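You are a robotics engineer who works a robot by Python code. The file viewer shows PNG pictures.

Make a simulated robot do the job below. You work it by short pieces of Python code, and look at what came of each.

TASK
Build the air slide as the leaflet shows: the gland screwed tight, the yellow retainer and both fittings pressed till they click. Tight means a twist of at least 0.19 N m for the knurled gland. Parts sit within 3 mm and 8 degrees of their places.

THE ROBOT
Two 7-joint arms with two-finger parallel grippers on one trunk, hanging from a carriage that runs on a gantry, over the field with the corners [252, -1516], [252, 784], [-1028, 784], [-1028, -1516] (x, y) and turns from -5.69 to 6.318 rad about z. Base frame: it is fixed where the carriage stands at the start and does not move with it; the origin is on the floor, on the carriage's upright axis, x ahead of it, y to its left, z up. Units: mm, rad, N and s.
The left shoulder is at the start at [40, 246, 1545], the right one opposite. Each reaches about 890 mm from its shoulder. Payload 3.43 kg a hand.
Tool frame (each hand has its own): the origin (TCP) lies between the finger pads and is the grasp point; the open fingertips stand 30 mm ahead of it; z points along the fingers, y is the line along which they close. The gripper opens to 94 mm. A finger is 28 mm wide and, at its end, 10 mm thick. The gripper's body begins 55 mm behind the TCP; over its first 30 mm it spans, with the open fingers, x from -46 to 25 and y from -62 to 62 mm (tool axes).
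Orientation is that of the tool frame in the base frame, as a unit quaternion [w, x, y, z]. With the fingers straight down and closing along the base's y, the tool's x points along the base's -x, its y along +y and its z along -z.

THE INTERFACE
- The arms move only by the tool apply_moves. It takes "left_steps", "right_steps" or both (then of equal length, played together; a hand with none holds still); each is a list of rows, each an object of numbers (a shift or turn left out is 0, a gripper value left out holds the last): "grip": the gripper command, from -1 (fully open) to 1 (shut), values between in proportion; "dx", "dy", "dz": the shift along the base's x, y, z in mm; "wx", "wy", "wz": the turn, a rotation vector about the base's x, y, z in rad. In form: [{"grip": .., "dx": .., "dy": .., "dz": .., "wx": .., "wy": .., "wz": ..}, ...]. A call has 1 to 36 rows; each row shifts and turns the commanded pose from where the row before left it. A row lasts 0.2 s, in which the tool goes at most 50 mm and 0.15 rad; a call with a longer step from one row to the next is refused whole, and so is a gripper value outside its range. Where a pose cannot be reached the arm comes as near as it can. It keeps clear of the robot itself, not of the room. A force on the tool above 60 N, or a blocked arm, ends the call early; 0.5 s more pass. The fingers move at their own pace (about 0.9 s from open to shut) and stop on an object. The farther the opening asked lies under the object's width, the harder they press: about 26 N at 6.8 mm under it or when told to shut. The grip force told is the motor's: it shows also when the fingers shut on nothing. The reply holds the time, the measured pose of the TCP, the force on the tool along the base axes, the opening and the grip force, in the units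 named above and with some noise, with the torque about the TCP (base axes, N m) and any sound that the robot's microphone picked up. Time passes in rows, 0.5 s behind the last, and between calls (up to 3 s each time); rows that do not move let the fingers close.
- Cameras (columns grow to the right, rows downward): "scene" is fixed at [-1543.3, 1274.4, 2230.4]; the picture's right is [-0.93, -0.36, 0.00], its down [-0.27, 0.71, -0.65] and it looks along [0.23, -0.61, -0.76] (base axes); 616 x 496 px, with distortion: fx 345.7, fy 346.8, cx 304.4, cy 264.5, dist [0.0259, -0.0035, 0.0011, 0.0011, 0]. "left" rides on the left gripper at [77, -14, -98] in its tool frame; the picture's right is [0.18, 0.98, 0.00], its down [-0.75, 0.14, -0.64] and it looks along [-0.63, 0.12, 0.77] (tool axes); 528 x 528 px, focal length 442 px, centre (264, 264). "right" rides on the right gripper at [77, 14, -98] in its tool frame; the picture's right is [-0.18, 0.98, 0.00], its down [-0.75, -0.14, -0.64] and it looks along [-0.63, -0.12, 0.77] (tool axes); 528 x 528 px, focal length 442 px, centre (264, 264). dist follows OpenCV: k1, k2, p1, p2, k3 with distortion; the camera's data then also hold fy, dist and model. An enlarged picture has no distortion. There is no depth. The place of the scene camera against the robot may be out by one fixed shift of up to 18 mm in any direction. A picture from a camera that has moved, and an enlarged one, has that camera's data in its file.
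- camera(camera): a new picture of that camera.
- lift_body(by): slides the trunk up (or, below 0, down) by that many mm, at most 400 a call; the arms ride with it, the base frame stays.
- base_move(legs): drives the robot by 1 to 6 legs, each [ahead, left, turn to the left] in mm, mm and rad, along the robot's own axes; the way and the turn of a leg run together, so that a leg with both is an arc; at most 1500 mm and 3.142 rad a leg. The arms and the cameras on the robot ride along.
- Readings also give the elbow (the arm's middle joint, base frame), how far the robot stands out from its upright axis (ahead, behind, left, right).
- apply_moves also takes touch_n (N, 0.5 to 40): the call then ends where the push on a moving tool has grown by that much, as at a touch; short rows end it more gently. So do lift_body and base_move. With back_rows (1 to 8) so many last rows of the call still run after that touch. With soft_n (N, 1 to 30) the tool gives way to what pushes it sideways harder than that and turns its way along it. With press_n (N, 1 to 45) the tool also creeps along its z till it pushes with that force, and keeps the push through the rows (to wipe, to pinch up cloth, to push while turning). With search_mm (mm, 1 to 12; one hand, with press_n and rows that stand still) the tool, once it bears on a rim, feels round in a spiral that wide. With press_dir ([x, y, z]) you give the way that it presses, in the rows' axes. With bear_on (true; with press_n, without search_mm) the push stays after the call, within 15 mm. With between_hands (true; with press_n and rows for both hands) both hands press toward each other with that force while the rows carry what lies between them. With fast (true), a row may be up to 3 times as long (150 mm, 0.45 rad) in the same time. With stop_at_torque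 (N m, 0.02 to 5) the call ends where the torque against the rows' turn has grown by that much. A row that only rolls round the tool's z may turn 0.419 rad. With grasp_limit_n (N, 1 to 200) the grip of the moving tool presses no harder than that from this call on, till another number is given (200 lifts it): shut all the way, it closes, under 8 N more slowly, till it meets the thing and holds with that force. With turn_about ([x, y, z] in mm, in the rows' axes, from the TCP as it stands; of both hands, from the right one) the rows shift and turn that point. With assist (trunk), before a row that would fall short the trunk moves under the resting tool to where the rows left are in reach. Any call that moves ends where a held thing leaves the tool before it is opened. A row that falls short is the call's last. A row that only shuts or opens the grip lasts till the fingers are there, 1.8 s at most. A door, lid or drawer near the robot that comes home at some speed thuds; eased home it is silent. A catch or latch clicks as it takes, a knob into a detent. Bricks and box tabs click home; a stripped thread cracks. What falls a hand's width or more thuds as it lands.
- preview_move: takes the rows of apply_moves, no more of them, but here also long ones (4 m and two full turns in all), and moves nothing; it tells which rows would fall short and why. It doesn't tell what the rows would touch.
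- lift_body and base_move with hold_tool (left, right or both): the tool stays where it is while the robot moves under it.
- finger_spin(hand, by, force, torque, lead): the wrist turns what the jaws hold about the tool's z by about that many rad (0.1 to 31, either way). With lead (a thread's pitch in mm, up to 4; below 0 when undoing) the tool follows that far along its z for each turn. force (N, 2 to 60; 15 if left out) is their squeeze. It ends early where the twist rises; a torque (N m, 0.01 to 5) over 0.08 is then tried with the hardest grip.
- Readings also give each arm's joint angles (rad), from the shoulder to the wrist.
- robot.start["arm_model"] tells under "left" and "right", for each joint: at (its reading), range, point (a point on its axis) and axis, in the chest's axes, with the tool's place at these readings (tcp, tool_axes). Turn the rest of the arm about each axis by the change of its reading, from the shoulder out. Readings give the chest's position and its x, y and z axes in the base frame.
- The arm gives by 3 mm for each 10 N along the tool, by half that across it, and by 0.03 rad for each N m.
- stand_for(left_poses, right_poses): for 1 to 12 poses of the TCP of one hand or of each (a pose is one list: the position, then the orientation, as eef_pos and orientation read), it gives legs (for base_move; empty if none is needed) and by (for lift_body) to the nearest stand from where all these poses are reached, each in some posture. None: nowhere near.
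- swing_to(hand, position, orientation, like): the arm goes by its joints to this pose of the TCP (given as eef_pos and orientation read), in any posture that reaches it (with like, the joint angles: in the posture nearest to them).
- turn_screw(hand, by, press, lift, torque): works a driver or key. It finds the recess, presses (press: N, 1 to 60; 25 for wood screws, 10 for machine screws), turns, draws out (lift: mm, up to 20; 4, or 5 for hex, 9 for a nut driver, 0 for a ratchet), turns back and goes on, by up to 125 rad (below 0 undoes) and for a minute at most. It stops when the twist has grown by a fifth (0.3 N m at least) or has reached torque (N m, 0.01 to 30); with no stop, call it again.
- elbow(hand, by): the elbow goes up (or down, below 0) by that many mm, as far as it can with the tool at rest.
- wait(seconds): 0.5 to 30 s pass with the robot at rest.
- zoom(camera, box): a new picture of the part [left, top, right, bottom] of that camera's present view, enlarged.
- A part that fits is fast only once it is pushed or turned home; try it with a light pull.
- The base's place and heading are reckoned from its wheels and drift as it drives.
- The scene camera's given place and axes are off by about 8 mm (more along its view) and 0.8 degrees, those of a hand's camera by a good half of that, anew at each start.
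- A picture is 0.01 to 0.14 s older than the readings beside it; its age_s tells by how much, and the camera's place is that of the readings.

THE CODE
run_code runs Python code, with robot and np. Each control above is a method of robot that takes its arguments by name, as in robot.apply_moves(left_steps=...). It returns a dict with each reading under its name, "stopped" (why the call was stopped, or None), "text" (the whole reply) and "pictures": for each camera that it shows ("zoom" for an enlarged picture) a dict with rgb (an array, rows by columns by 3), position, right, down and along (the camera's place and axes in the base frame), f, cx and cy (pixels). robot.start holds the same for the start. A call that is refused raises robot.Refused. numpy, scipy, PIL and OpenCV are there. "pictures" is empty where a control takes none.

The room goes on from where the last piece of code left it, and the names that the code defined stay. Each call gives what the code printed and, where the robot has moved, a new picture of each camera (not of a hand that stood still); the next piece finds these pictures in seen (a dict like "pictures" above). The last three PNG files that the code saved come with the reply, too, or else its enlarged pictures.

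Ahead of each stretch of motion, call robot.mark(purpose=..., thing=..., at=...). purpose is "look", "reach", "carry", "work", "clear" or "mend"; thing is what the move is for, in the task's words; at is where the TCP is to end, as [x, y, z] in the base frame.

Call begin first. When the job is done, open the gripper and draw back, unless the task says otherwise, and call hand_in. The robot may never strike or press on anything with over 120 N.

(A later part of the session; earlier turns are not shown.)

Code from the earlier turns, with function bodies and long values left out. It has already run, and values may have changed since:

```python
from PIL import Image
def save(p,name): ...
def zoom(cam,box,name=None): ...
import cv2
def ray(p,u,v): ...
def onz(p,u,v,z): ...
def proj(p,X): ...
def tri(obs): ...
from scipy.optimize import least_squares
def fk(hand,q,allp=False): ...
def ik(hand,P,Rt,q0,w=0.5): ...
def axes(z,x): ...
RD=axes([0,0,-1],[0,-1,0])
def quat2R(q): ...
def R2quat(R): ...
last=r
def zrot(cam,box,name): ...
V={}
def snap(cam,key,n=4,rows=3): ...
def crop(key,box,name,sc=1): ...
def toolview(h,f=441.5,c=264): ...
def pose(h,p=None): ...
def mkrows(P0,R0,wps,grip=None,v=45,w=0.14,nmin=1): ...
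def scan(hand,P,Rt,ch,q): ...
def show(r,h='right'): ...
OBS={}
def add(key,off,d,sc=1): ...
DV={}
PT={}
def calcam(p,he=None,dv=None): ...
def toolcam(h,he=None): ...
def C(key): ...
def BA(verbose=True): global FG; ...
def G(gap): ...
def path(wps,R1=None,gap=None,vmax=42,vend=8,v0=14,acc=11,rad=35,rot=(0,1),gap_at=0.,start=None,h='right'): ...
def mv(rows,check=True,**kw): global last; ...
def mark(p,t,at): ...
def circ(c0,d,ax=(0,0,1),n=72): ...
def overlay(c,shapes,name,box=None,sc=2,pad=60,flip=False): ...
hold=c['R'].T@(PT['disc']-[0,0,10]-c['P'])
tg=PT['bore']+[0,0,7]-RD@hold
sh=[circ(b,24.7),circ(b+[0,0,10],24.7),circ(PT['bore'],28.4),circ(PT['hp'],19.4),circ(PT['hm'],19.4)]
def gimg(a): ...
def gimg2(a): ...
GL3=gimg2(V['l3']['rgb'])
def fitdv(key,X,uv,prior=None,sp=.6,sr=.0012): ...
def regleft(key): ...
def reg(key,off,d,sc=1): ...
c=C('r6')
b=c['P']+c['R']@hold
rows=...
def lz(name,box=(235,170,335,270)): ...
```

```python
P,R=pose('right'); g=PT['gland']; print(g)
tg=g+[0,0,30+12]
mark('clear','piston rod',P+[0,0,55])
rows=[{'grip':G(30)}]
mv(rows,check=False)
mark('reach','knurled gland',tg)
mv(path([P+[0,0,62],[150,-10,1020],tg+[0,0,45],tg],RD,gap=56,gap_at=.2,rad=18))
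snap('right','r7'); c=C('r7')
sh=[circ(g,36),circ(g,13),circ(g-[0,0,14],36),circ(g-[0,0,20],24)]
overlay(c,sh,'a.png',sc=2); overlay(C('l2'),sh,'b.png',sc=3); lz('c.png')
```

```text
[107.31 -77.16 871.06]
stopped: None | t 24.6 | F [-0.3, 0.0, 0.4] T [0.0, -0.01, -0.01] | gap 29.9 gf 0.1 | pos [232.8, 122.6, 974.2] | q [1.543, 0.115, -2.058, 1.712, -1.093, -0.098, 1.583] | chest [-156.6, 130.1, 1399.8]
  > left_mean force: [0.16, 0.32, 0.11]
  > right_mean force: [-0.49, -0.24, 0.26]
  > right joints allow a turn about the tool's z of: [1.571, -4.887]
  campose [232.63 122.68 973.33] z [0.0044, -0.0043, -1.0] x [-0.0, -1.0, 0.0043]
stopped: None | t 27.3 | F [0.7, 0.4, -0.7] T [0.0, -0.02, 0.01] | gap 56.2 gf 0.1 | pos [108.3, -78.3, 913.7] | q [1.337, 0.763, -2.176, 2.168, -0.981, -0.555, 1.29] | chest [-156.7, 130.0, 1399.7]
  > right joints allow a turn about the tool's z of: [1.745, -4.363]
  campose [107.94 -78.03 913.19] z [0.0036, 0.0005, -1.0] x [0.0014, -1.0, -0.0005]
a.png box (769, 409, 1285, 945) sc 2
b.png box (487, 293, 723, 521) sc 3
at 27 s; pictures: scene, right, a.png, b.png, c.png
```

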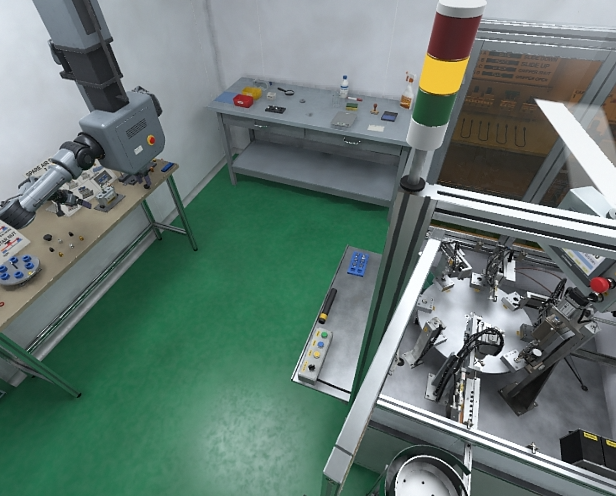

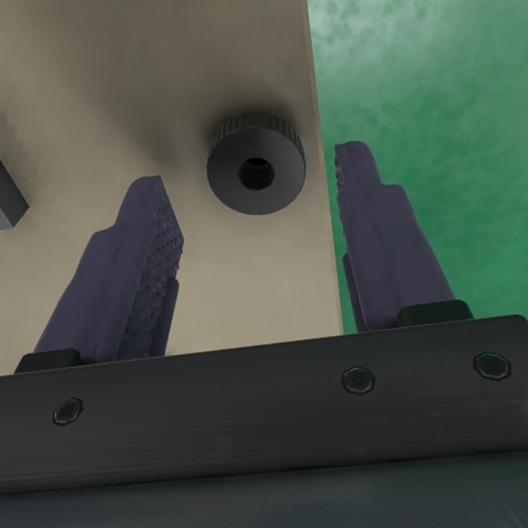

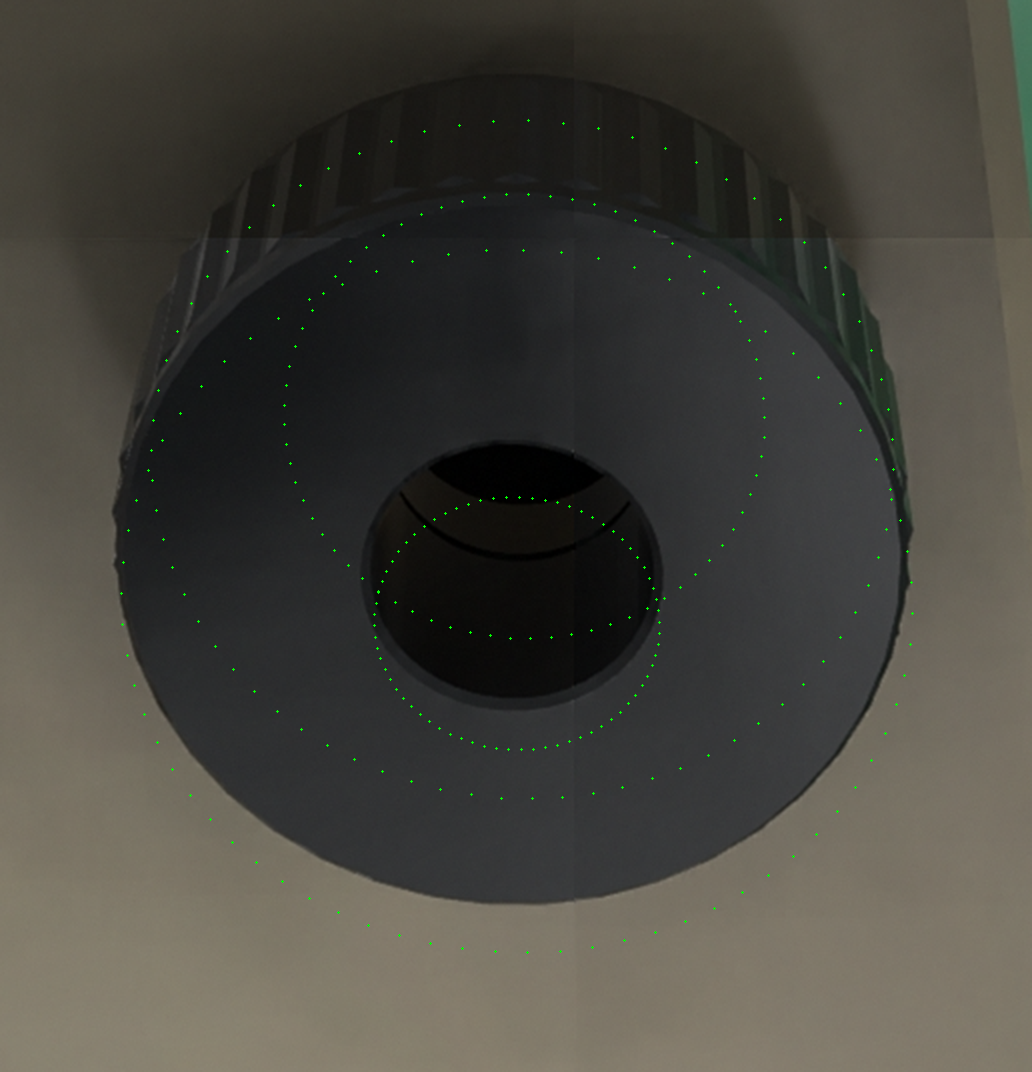

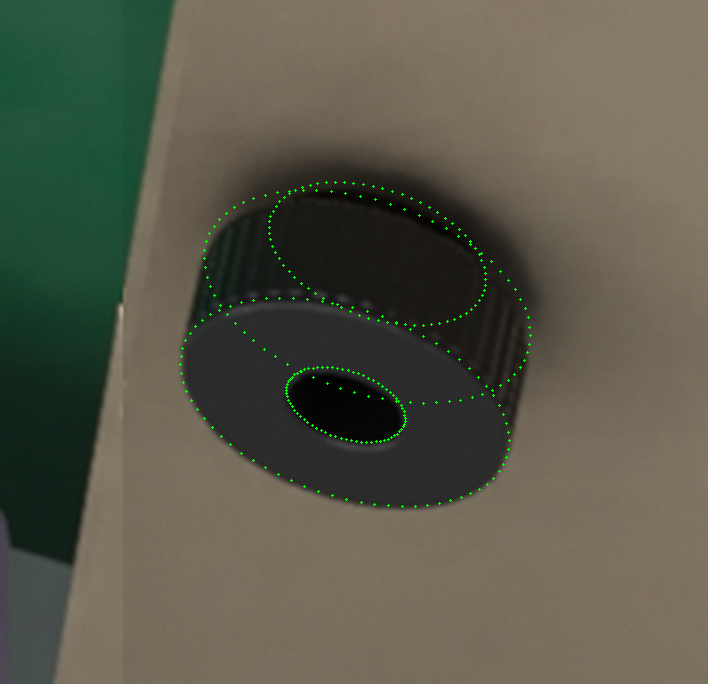

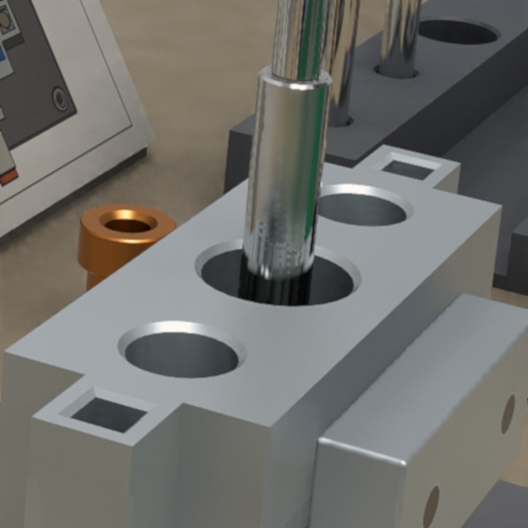

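```python
add('r7',(769,409),dict(gland=(513,576)),2); add('l2',(487,293),dict(gland=(347,408)),3)
BA(False); g=PT['gland']; c=C('r7'); print(g,c['R'].T@(g-c['P']))
tg=g+[0,0,21]
mark('reach','knurled gland',tg)
mv(path([tg],RD,start=(c['P'],c['R']),v0=8,vend=4)); 
snap('right','r8'); c=C('r8'); print(c['R'].T@(g-c['P']))
sh=[circ(g,35.3),circ(g,13.7),circ(g-[0,0,12],36)]
overlay(c,sh,'a.png',sc=1.6,pad=100)
```

```text
left [-7.99 -3.01  4.26] [ 2.97  0.81 -3.71] sd [0.53 0.28 0.87] [1.53 1.31 1.5 ] fing 1.6
right [ 0.8   4.69 -2.87] [ 3.78 -2.47  1.15] sd [0.57 0.36 0.87] [1.45 1.59 1.46] fing 1.4
fingers [13.92 48.02 29.99]
l2 [-0.32  0.04  0.11] [-0.5   0.23  0.9 ] rms 0.79 worst rod2 1.8
l3 [-0.38 -0.05  0.45] [ 0.52 -0.22 -0.97] rms 0.85 worst rod1 2.1
r1 [ 0.08  0.34 -0.15] [0.32 0.21 0.26] rms 0.58 worst Lpp 1.3
r2 [ 0.4   0.24 -0.05] [ 0.06 -0.11  0.19] rms 0.87 worst Lpm 1.9
r3 [-0.39 -0.49 -0.21] [ 0.39 -0.42 -1.02] rms 0.72 worst Lpp 1.2
r4 [-0.07 -0.26  0.09] [-0.2   0.37  0.  ] rms 0.45 worst disc 0.7
r6 [ 0.52  0.12 -0.26] [-0.01 -0.17  0.22] rms 0.38 worst bore 0.7
r7 [0.19 0.03 0.04] [ 0.01 -0.03  0.  ] rms 0.07 worst gland 0.1
[107.32 -79.19 870.14] [ 1.22  0.97 43.09]
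stopped: None | t 28.1 | F [0.3, 0.5, -0.4] T [-0.01, 0.0, 0.01] | gap 56.2 gf 0.1 | pos [107.1, -79.3, 892.4] | q [1.29, 0.747, -2.183, 2.108, -0.939, -0.565, 1.243] | chest [-156.7, 130.1, 1399.7]
  > right joints allow a turn about the tool's z of: [1.92, -4.363]
  campose [106.12 -79.33 891.8 ] z [-0.0039, -0.0032, -1.0] x [-0.0013, -1.0, 0.0032]
[-0.21 -1.28 21.66]
a.png box (682, 475, 1312, 1111) sc 1.6
at 28 s; pictures: scene, right, a.png
```

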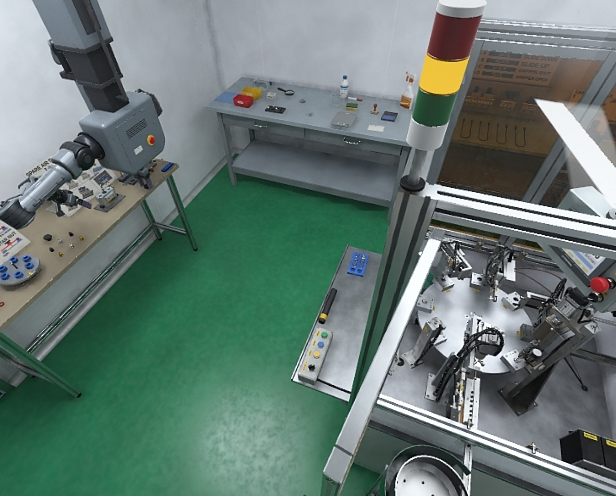

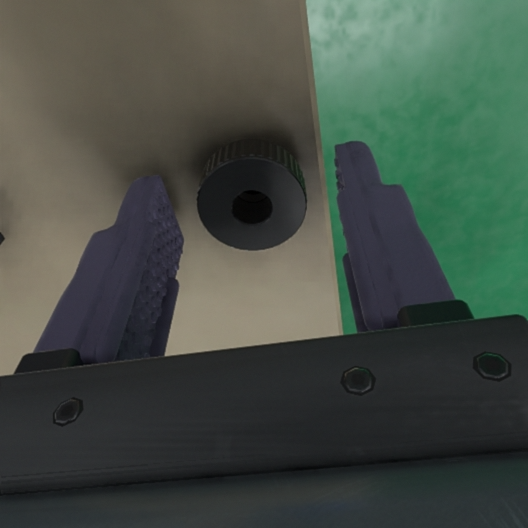

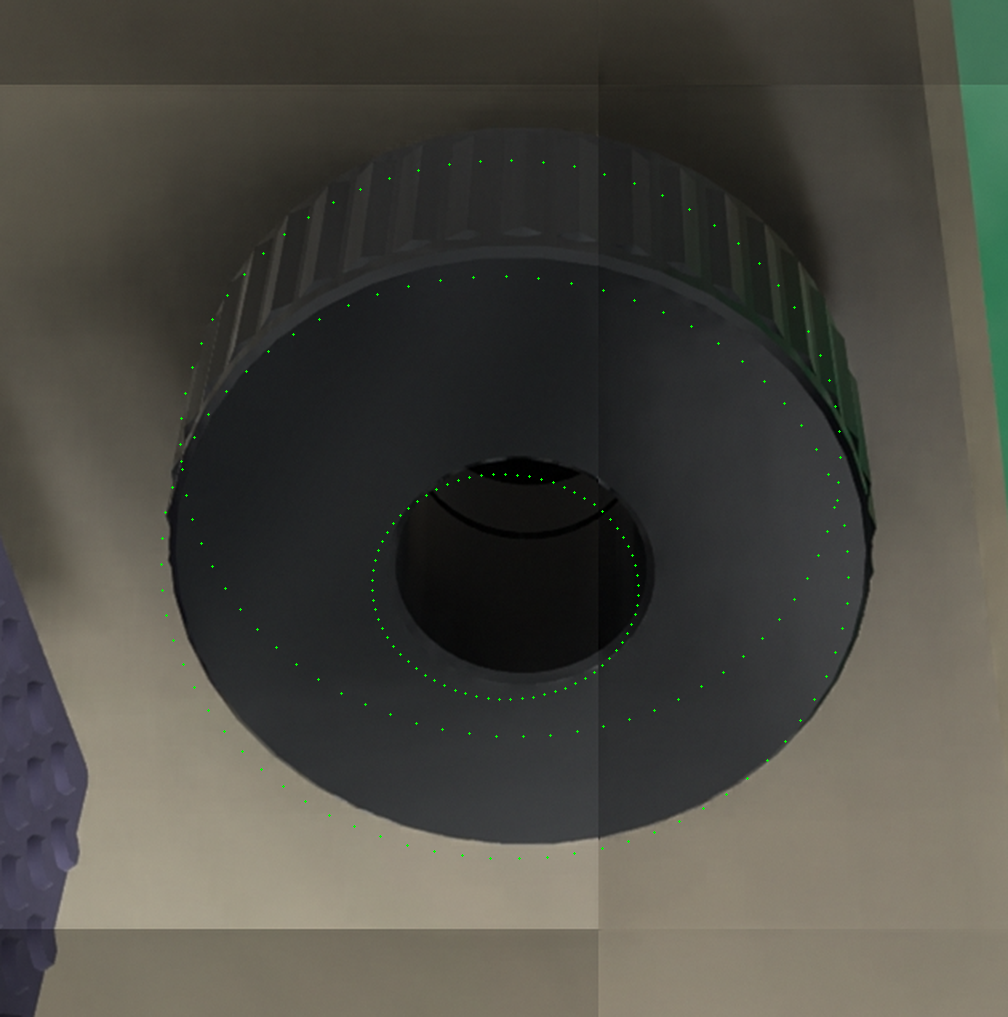

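```python
tc=toolcam('right'); print(onz(tc,682+525/1.6,475+571/1.6,21.9))
mv([{'dy':-0.5,'dz':-0.7},{'grip':1.0}],check=False)
P,R=pose('right'); assert 32<last['right_finger_gap']<38
RG=axes([0,0,-1],[1,0,0]); B0=np.array([231.4,124.0,929.1])
tg=np.r_[B0[:2],1029.5]
mark('carry','knurled gland over the piston rod',np.r_[B0[:2],968])
mv(path([P+[0,0,70],[190,50,1045],tg+[0,0,22],tg],RG,rot=(.1,.85),rad=40))
snap('right','r9'); snap('left','l9'); regleft('l9'); c=C('r9')
hold=np.array([0,0,21.3]); g=c['P']+c['R']@hold
sh=[circ(g,35.3),circ(g,13.7),circ(g-[0,0,13],36),circ(g-[0,0,20],24),circ(np.r_[B0[:2],982.5],8),circ(np.r_[B0[:2],963],12),circ(B0,28.4),circ(PT['hp'],19.6),circ(PT['hm'],19.6)]
overlay(c,sh,'a.png',sc=1.1,pad=160); overlay(C('l9'),sh,'b.png',sc=2)
```

```text
[ 0.6  -0.09 21.9 ]
stopped: None | t 28.9 | F [-0.1, -0.6, -0.4] T [0.0, -0.01, -0.02] | gap 35.1 gf 26.5 | pos [107.1, -79.0, 891.1] | q [1.286, 0.747, -2.185, 2.107, -0.934, -0.567, 1.239] | chest [-156.7, 130.1, 1399.7]
  > right joints allow a turn about the tool's z of: [1.92, -4.363]
  campose [106.04 -77.48 892.55] z [-0.0017, -0.0016, -1.0] x [-0.0014, -1.0, 0.0016]
stopped: None | t 32.5 | F [0.1, 0.4, -0.8] T [0.01, 0.02, -0.02] | gap 34.8 gf 26.2 | pos [231.8, 123.5, 1027.9] | q [1.634, 0.145, -1.988, 1.803, -1.162, -0.033, 0.07] | chest [-156.4, 131.0, 1400.6]
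  > right joints allow a turn about the tool's z of: [2.967, -3.316]
  campose [ 231.28  122.28 1025.57] z [0.0026, -0.0022, -1.0] x [1.0, -0.0012, 0.0026]
l9 dv [-0.46 -1.05  0.75] [-0.45  0.92 -0.53] res [0.2 0.2 0.2 0.5 0.2 0.5 0.1 0.  0.2 0.2 0.2]
a.png box (463, 176, 1574, 1170) sc 1.1
b.png box (949, 733, 1311, 1286) sc 2
at 33 s; pictures: scene, right, a.png, b.png
```

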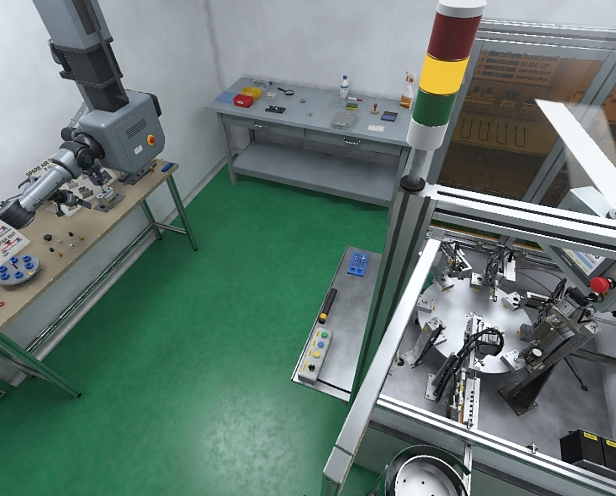

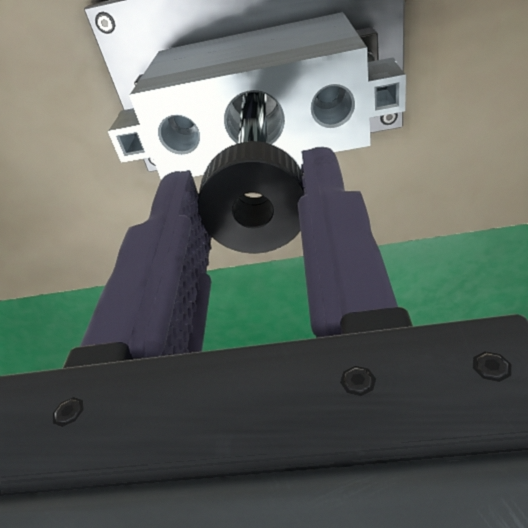

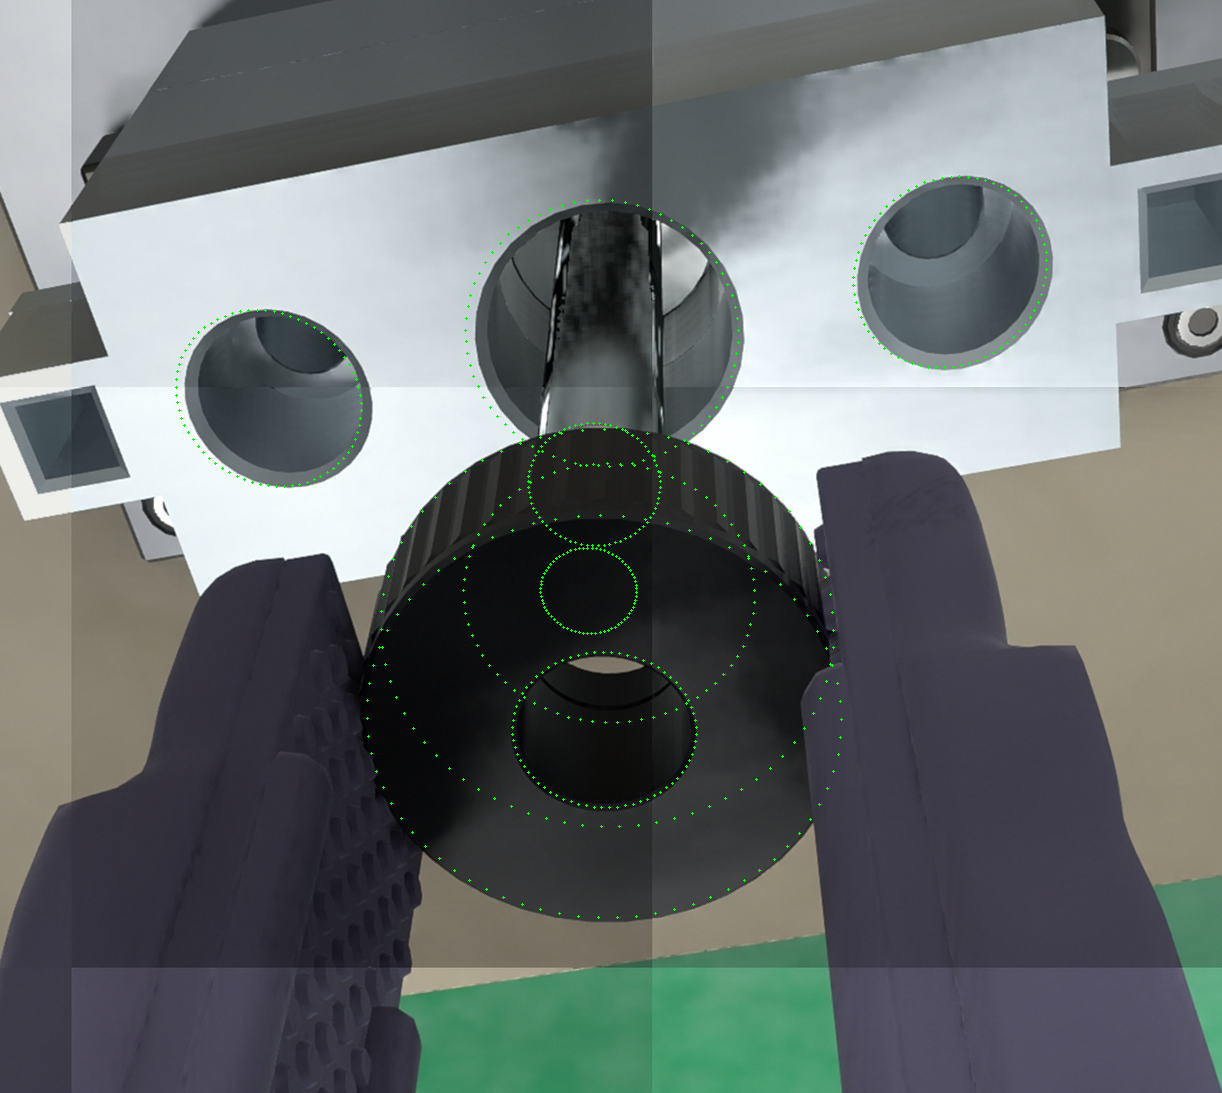

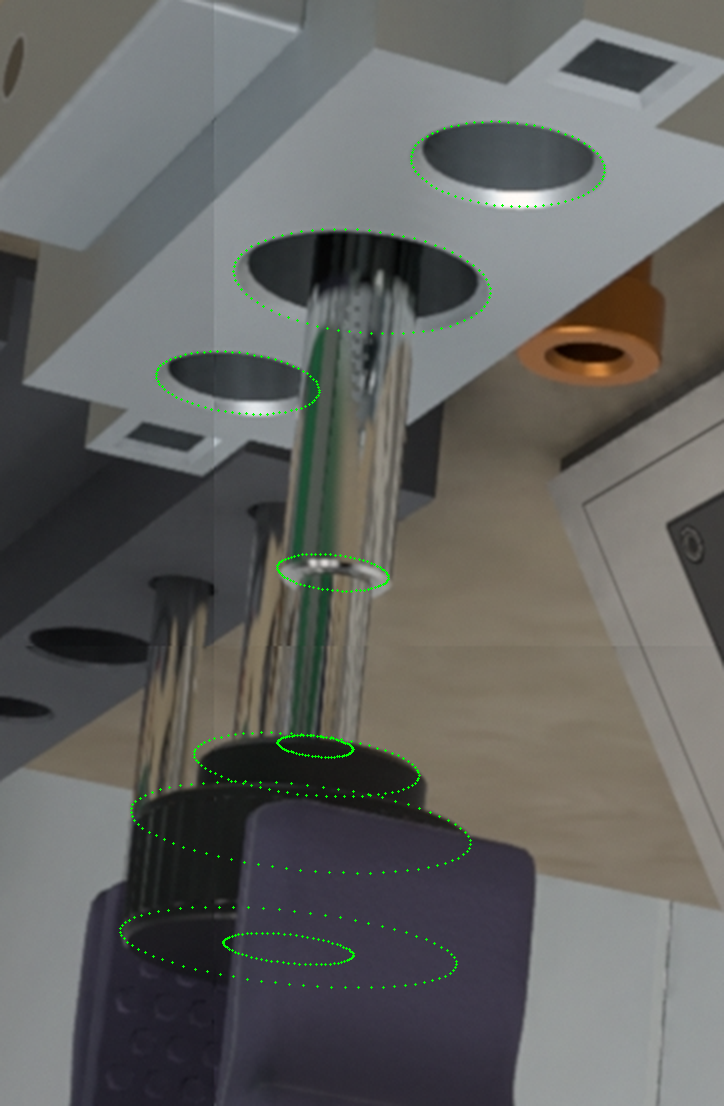

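```python
add('r9',(463,176),dict(Bpp=(60,222),Bmp=(1105,16),Bmm=(1120,447),hp=(279,399),hm=(955,273),bore=(610,334),Ppm=(25,520)),1.1)
OBS.pop(('l3','bore')); OBS.pop(('l2','bore'))
BA(False); print({n:PT[n] for n in ('bore','hp','hm')}); c=C('r9'); B0=(PT['hp']+PT['hm']+PT['bore'])/3
g=c['P']+c['R']@[-0.2,0,41]; print(g,B0)
d=B0-g; d[0]+=0.2
assert np.abs(d[:2]).max()<2
rows=[dict(dx=d[0],dy=d[1],dz=-3),dict(dz=-5),dict(dz=-5),dict(dz=-5),dict(dz=-2.5),dict(dz=-2),dict(dz=-2),dict(dz=-3)]+[dict(dz=-5)]*5+[dict(dz=-2)]*7
mv(rows,touch_n=6); lz('a.png',(235,180,335,280))
```

```text
left [-7.99 -3.03  4.33] [ 2.86  0.76 -3.69] sd [0.5  0.27 0.85] [1.52 1.29 1.49] fing 1.7
right [ 0.82  4.66 -2.88] [ 3.76 -2.22  1.07] sd [0.53 0.35 0.82] [1.41 1.57 1.41] fing 1.7
fingers [13.92 48.02 30.05]
l2 [-0.39 -0.05  0.16] [-0.48  0.3   0.9 ] rms 0.81 worst rod2 1.8
l3 [-0.45 -0.14  0.44] [ 0.48 -0.29 -1.01] rms 0.86 worst rod1 2.1
r1 [ 0.13  0.27 -0.12] [0.24 0.08 0.21] rms 0.58 worst Lpp 1.3
r2 [ 0.35  0.25 -0.04] [ 0.11 -0.06  0.17] rms 0.87 worst Lpm 1.9
r3 [-0.45 -0.51 -0.19] [ 0.42 -0.37 -1.03] rms 0.73 worst Lpp 1.2
r4 [-0.13 -0.29  0.09] [-0.22  0.38  0.  ] rms 0.46 worst disc 0.7
r6 [ 0.66 -0.08 -0.86] [-0.17 -0.03  0.03] rms 1.14 worst bore 2.2
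r7 [0.14 0.02 0.03] [ 0.   -0.02  0.  ] rms 0.05 worst gland 0.1
r9 [0.16 0.53 0.38] [ 0.25 -0.07  0.26] rms 1.3 worst bore 2.3
{'bore': array([231.71, 123.93, 929.03]), 'hp': array([231.46, 159.88, 929.01]), 'hm': array([231.43,  87.49, 928.94])}
[231.34 122.72 984.95] [231.54 123.77 928.99]
stopped: stopped in row 19 (right hand): the force on the tool changed by as much as was asked; the commanded pose now lies on the row's line, as far along as the tool got | t 36.8 | F [-0.6, 0.2, 0.9] T [0.04, 0.02, 0.02] | gap 34.8 gf 25.7 | pos [231.8, 124.0, 969.9] | q [1.541, 0.106, -2.072, 1.707, -1.075, -0.096, 0.016] | chest [-155.9, 129.5, 1398.7]
  > right joints allow a turn about the tool's z of: [3.142, -3.316]
  > stopped in row 19 (right hand): the force on the tool changed by as much as was asked; the commanded pose now lies on the row's line, as far along as the tool got
  campose [231.21 124.17 968.55] z [0.0029, -0.0017, -1.0] x [1.0, -0.0018, 0.0029]
at 37 s; pictures: scene, right, a.png
```

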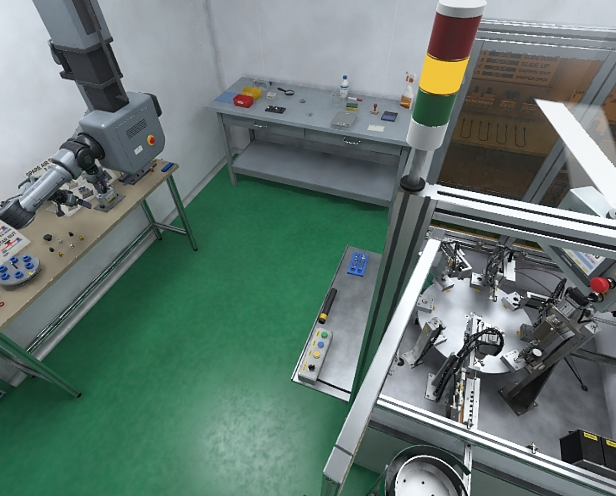

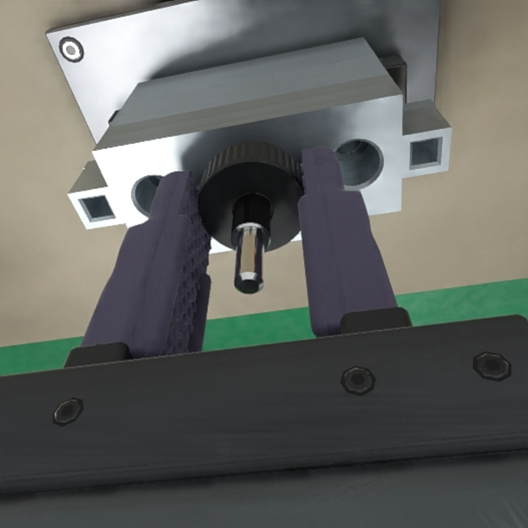

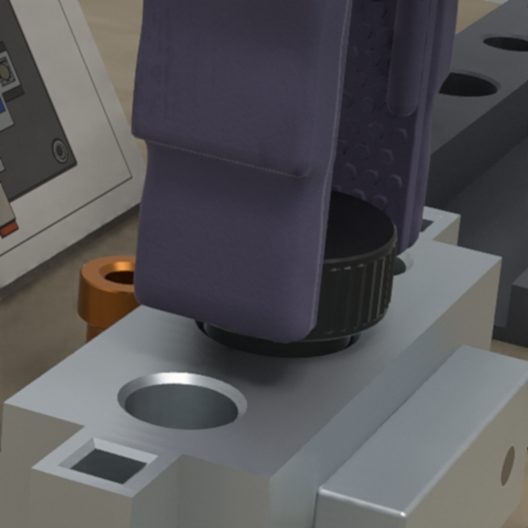

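```python
snap('left','l10'); regleft('l10'); snap('right','r10')
mark('work','screw in the knurled gland',np.r_[B0[:2],964])
rows=[dict(),dict(wz=-0.2)]+[dict(wz=-0.3)]*9
mv(rows,press_n=5,stop_at_torque=0.25); lz('a.png',(235,180,335,280))
snap('left','l11'); regleft('l11'); snap('right','r11')
crop('l10',(980,780,1280,1080),'b.png',3);crop('l11',(980,780,1280,1080),'c.png',3)
```

```text
l10 dv [-0.47 -1.15  0.77] [-0.44  0.75 -0.35] res [0.1 0.2 0.7 0.2 0.6 0.2 0.1 0.2 0.5 0.4]
stopped: None | t 39.5 | F [-2.7, 1.5, 5.8] T [-0.05, 0.02, 0.03] | gap 34.8 gf 25.6 | pos [232.6, 123.6, 969.2] | q [1.201, 0.208, -1.635, 1.628, -1.449, -0.367, 2.737] | chest [-155.9, 129.7, 1398.9]
  > right joints allow a turn about the tool's z of: [0.175, -6.109]
  campose [230.72 125.26 968.08] z [-0.0029, 0.0006, -1.0] x [-0.9704, -0.2414, 0.0026]
l11 dv [-0.37 -1.26  0.7 ] [-0.56  0.75 -0.4 ] res [0.2 0.5 0.5 0.3 0.8 0.  0.2 0.  0.2 0.2]
at 39 s; pictures: scene, right, a.png, b.png, c.png
```

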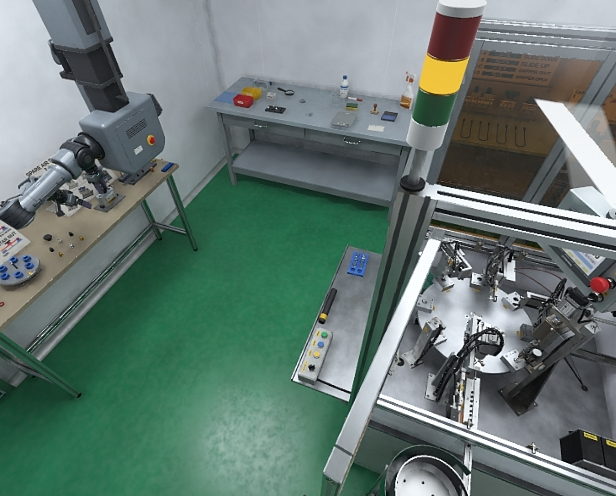

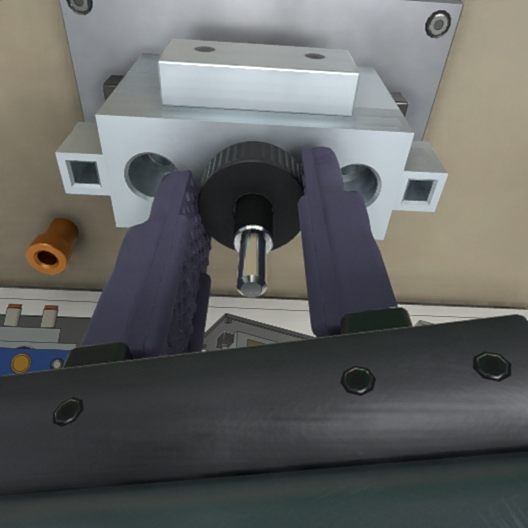

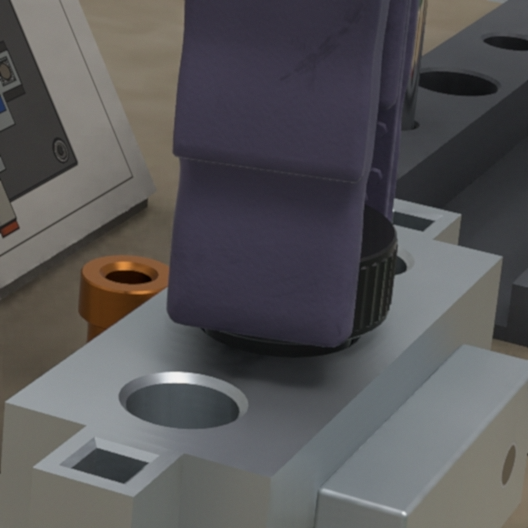

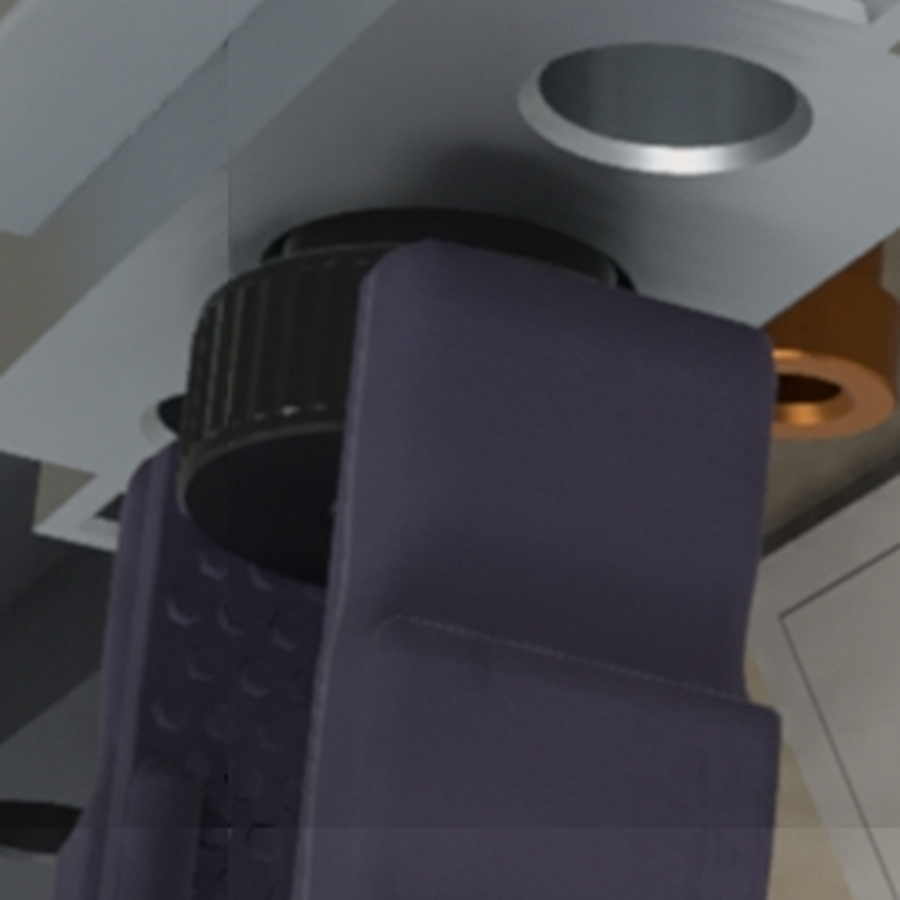

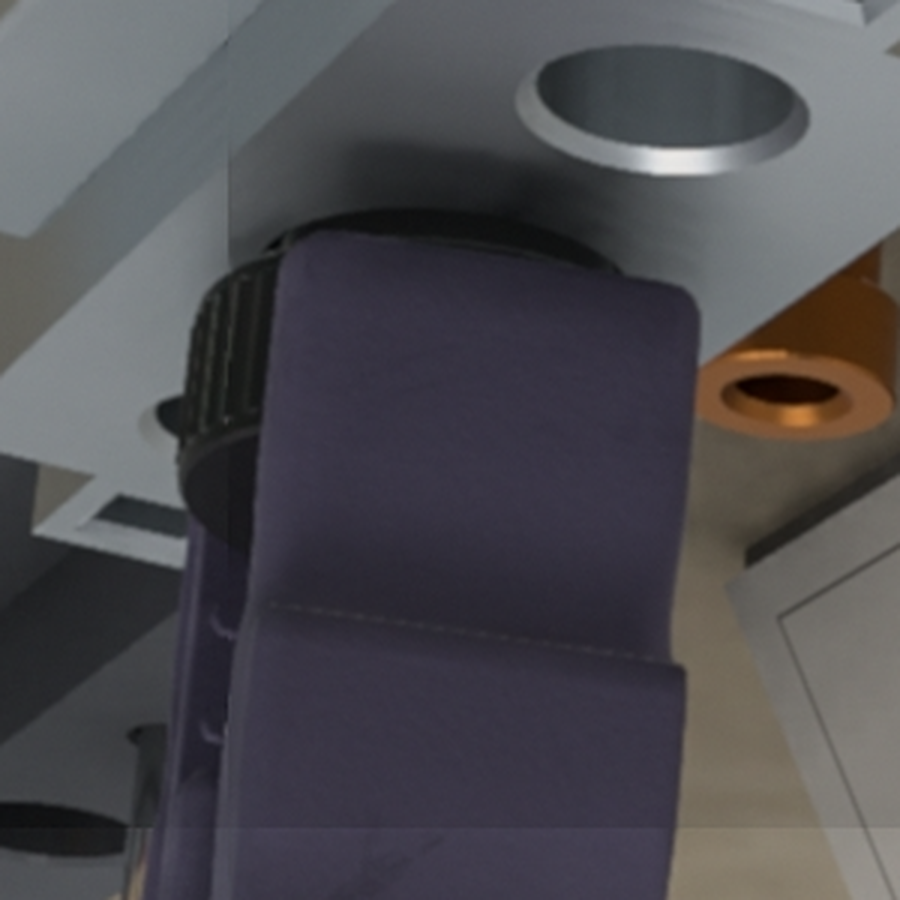

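```python
last=robot.finger_spin(hand='right',by=20,force=15,torque=0.27,lead=2.0); show(last)
lz('a.png',(235,180,335,280))
snap('left','l12'); regleft('l12'); snap('right','r12')
crop('l12',(980,780,1280,1080),'b.png',3); crop('r11',(100,0,1900,1200),'c.png',0.8)
```

```text
stopped: the twist at the wrist rose to the torque asked for | t 90.0 | F [0.3, -0.3, 0.3] T [0.03, 0.02, 0.01] | gap 54.1 gf 0.1 | pos [231.2, 123.9, 963.3] | q [1.344, 0.182, -1.838, 1.665, -1.283, -0.265, 0.093] | chest [-155.9, 129.5, 1398.8]
  > left_mean force: [0.07, 0.31, 0.31]
  > right_mean force: [0.15, 0.11, 0.44]
  > fingers rolled: 15.603
  > strokes: 8
  > stopped: the twist at the wrist rose to the torque asked for
  campose [231.1  124.07 963.38] z [0.0144, 0.0005, -0.9999] x [0.9829, -0.1838, 0.014]
l12 dv [-0.46 -1.14  0.81] [-0.32  0.66 -0.36] res [0.1 0.1 0.5 0.3 0.3 0.5 0.1 0.1 0.3 0.2]
at 90 s; pictures: scene, right, a.png, b.png, c.png
```

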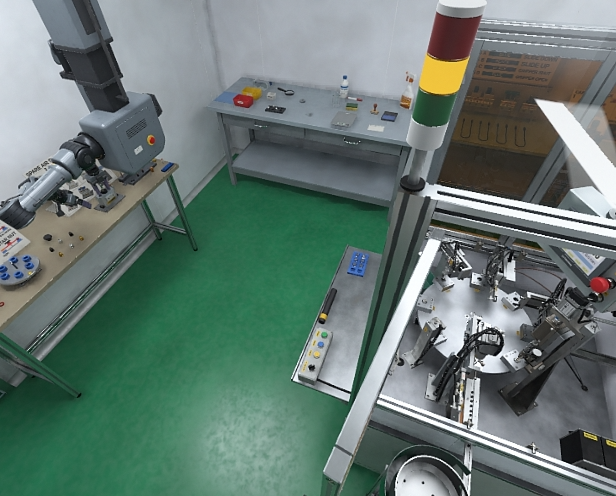

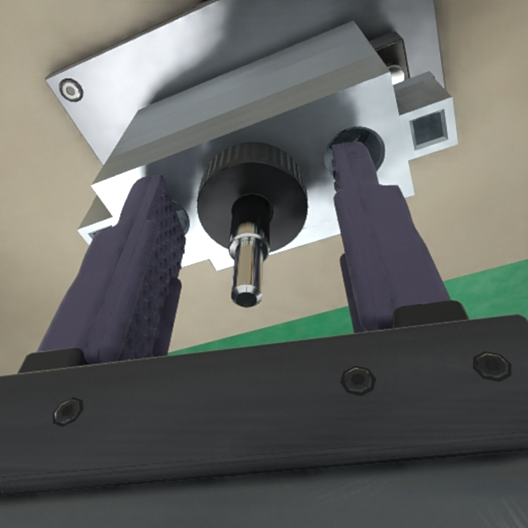

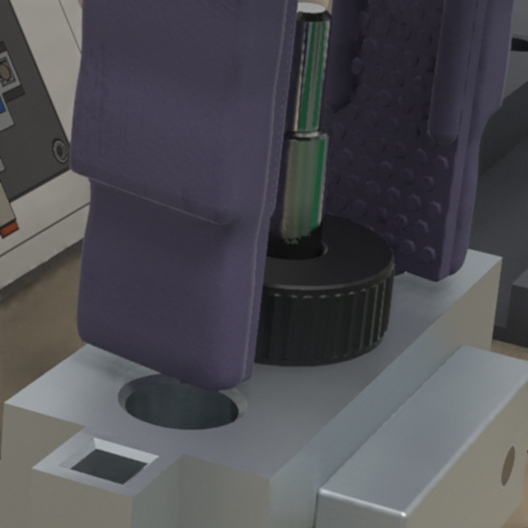

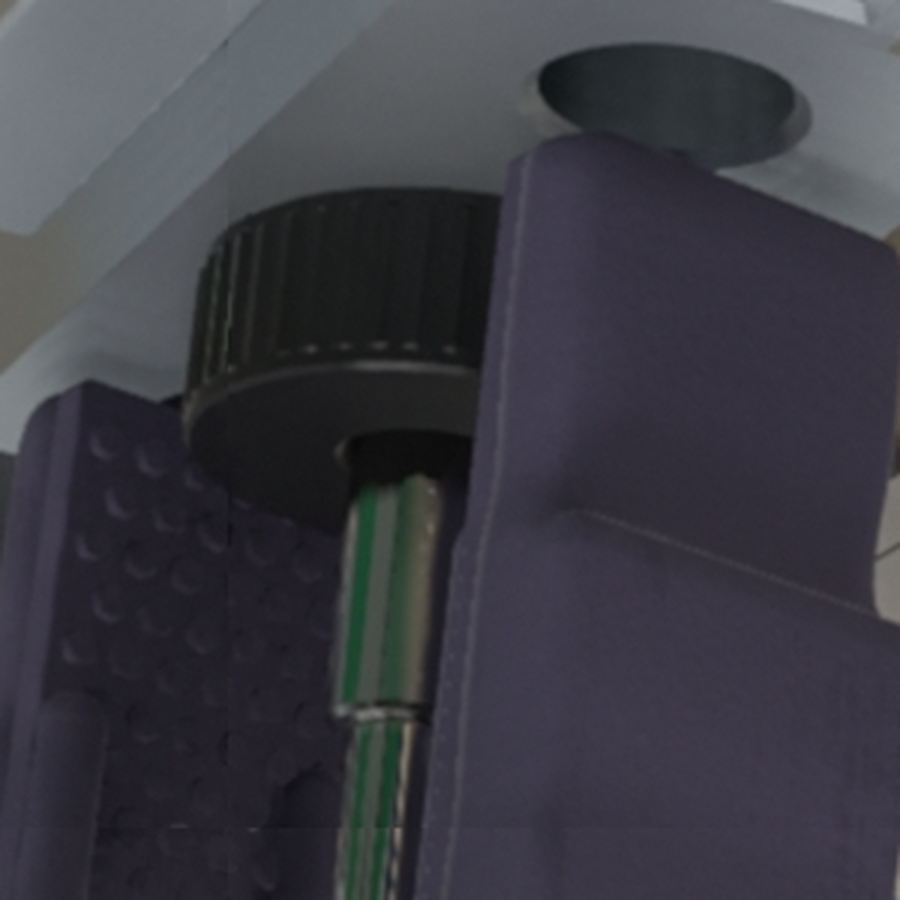

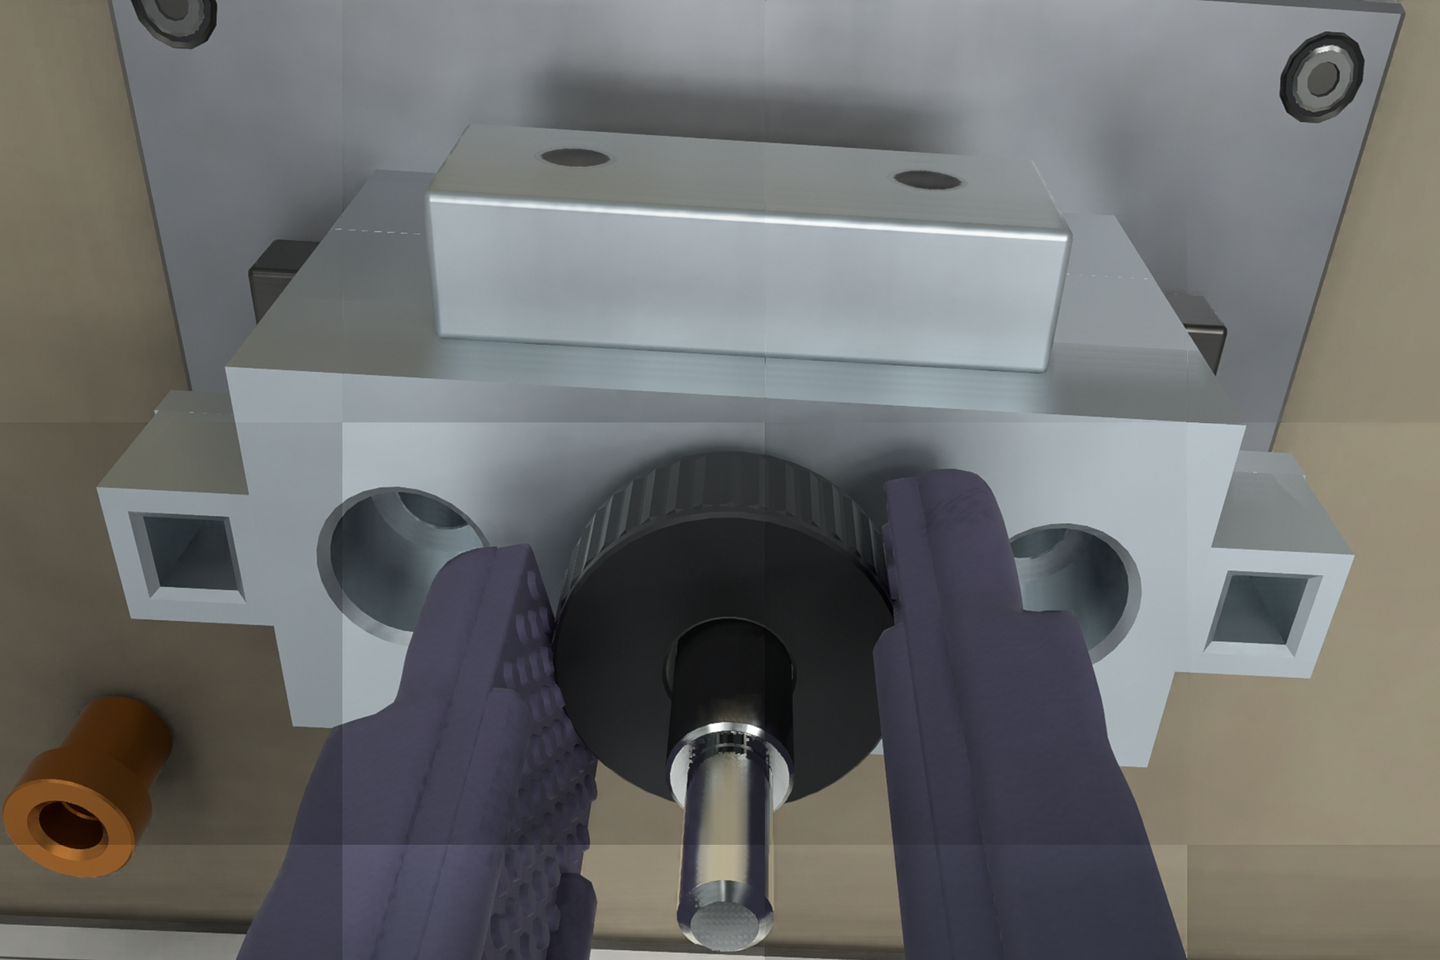

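```python
add('r11',(100,0),dict(Bmm=(226,367),Bpm=(1245,425),Bmp=(293,725),Bpp=(1147,766),Pmm=(97,487),Pmp=(132,617),Ppm=(1354,555),Ppp=(1311,677),portm=(575,157),portp=(927,180),bs2=(1323,78),bush2=(69,828),ptop=(724,925)),0.8)
for k in ('l2','l3','r6'):
    for n in ('Kp','Km'): pass
BA(False); print({n:PT[n] for n in ('bore','hp','hm','portm','portp','bush2','Bmm','Bpm','Bmp','Bpp','Pmm','Pmp','Ppm','Ppp')})
B0=np.mean([PT[n] for n in ('Bmm','Bpm','Bmp','Bpp','hp','hm')],0); print(B0)
regleft('l12')
b=PT['bush2']; bush=lambda b:[circ(b,22),circ(b,13.5),circ(b-[0,0,10],22),circ(b-[0,0,28],16)]
overlay(C('r11'),bush(b),'a.png',sc=2.5); overlay(C('l12'),[circ(B0,36),circ(B0+[0,0,13],35.3)],'b.png',sc=3)
```

```text
left [-8.23 -3.08  4.65] [ 2.23  0.87 -3.85] sd [0.44 0.27 0.77] [1.5  1.27 1.41] fing 1.9
right [ 0.58  4.41 -2.43] [ 3.37 -2.87  0.4 ] sd [0.44 0.31 0.72] [1.26 1.34 1.29] fing 3.0
fingers [13.87 47.85 29.93]
l2 [-0.64  0.09 -0.12] [-0.68  0.18  0.88] rms 0.85 worst Pmp 2.0
l3 [-0.57 -0.14  0.49] [ 0.73 -0.18 -1.03] rms 0.88 worst rod1 2.0
r1 [-0.01  0.37 -0.16] [0.36 0.3  0.22] rms 0.58 worst Lpp 1.3
r11 [ 0.67 -0.74 -0.15] [-0.37  0.05  0.22] rms 0.44 worst bs2 0.7
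r2 [ 0.4   0.1  -0.12] [-0.05 -0.19  0.18] rms 0.87 worst Lpm 2.0
r3 [-0.43 -0.58 -0.19] [ 0.34 -0.48 -0.98] rms 0.76 worst Lpp 1.2
r4 [-0.17 -0.24  0.17] [-0.26  0.36  0.  ] rms 0.47 worst disc 0.7
r6 [ 0.39  0.19 -0.34] [ 0.62  0.29 -0.13] rms 1.4 worst bore 2.8
r7 [0.23 0.03 0.04] [ 0.   -0.04  0.  ] rms 0.08 worst gland 0.1
r9 [0.11 1.   0.41] [ 0.24 -0.14  0.23] rms 1.48 worst bore 2.8
{'bore': array([231.52, 124.52, 929.28]), 'hp': array([231.26, 160.3 , 929.24]), 'hm': array([231.26,  88.16, 929.18]), 'portm': array([193.8 , 105.35, 905.2 ]), 'portp': array([193.91, 143.32, 905.15]), 'bush2': array([314.34,  11.37, 878.39]), 'Bmm': array([209.25,  72.55, 929.31]), 'Bpm': array([209.3 , 176.18, 929.27]), 'Bmp': array([253.1 ,  72.43, 929.32]), 'Bpp': array([253.13, 176.17, 929.27]), 'Pmm': array([223.24,  56.39, 929.22]), 'Pmp': array([239.12,  56.51, 929.35]), 'Ppm': array([223.19, 192.2 , 929.39]), 'Ppp': array([239.17, 192.34, 929.3 ])}
[231.22 124.3  929.27]
l12 dv [-0.59 -1.15  0.84] [-0.13  0.74 -0.37] res [0.1 0.1 0.7 0.3 0.4 0.5 0.2 0.1 0.3 0.1]
a.png box (43, 813, 371, 1153) sc 2.5
b.png box (983, 780, 1270, 1019) sc 3
at 90 s; pictures: a.png, b.png
```

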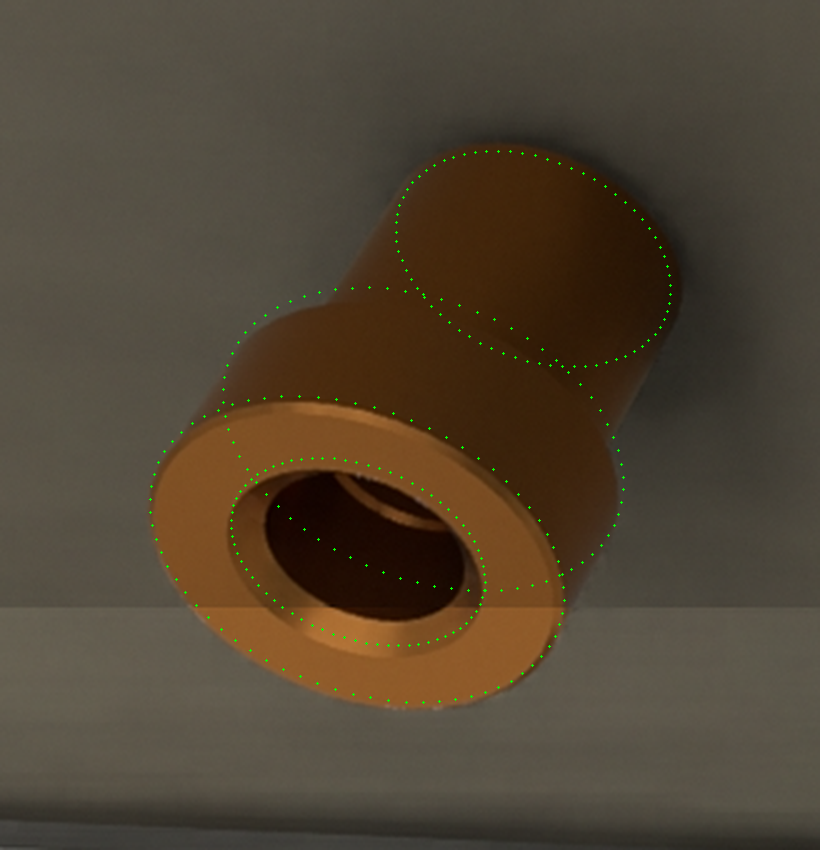

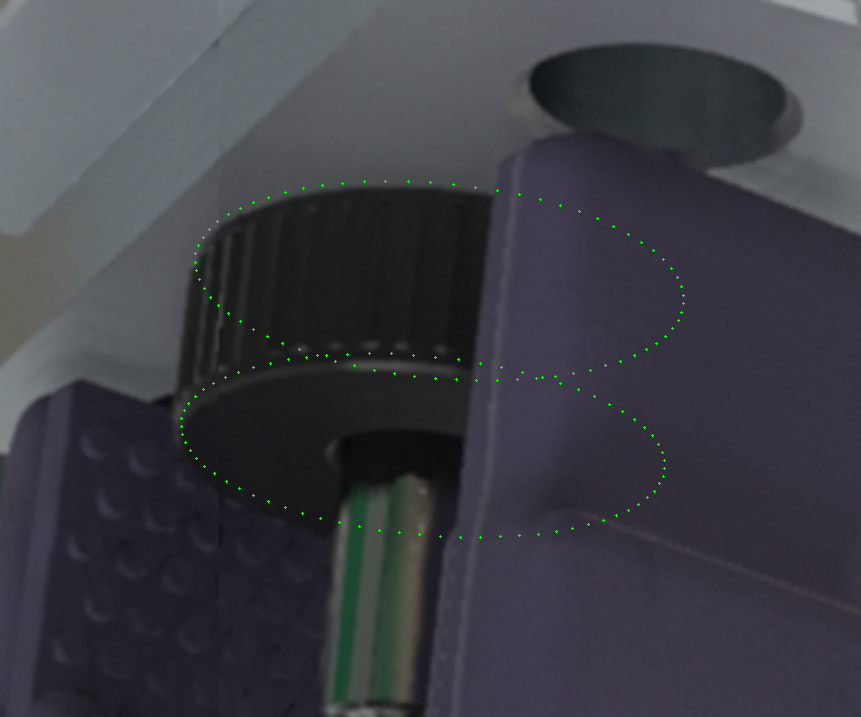

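```python
def here():
    P,R=pose('right'); return (P+np.array(last['right_eef_pos'])-[0.4,0,0.6])/2,R
P,R=here(); b=PT['bush2']; tg=b+[0,0,23]
mark('reach','first bush',tg)
mv(path([P+[0,0,72],np.r_[tg[:2],1025],tg],RD,gap=40,gap_at=.35,rad=22,rot=(.12,.7),start=(P,R),vend=5))
snap('right','r13'); c=C('r13'); print(c['R'].T@(b-c['P'])); overlay(c,bush(b),'a.png',sc=1.6,pad=130)
```

```text
stopped: None | t 93.6 | F [0.2, 0.0, -0.7] T [-0.01, 0.0, 0.03] | gap 40.5 gf 0.1 | pos [313.5, 13.3, 902.0] | q [1.342, 0.354, -1.979, 1.431, -1.058, -0.143, 1.08] | chest [-155.6, 130.8, 1398.2]
  > right joints allow a turn about the tool's z of: [2.094, -4.363]
  campose [313.71  12.59 901.37] z [-0.0018, 0.0025, -1.0] x [0.0028, -1.0, -0.0025]
[ 1.27 -0.66 22.97]
a.png box (738, 447, 1267, 1057) sc 1.6
at 94 s; pictures: scene, right, a.png
```

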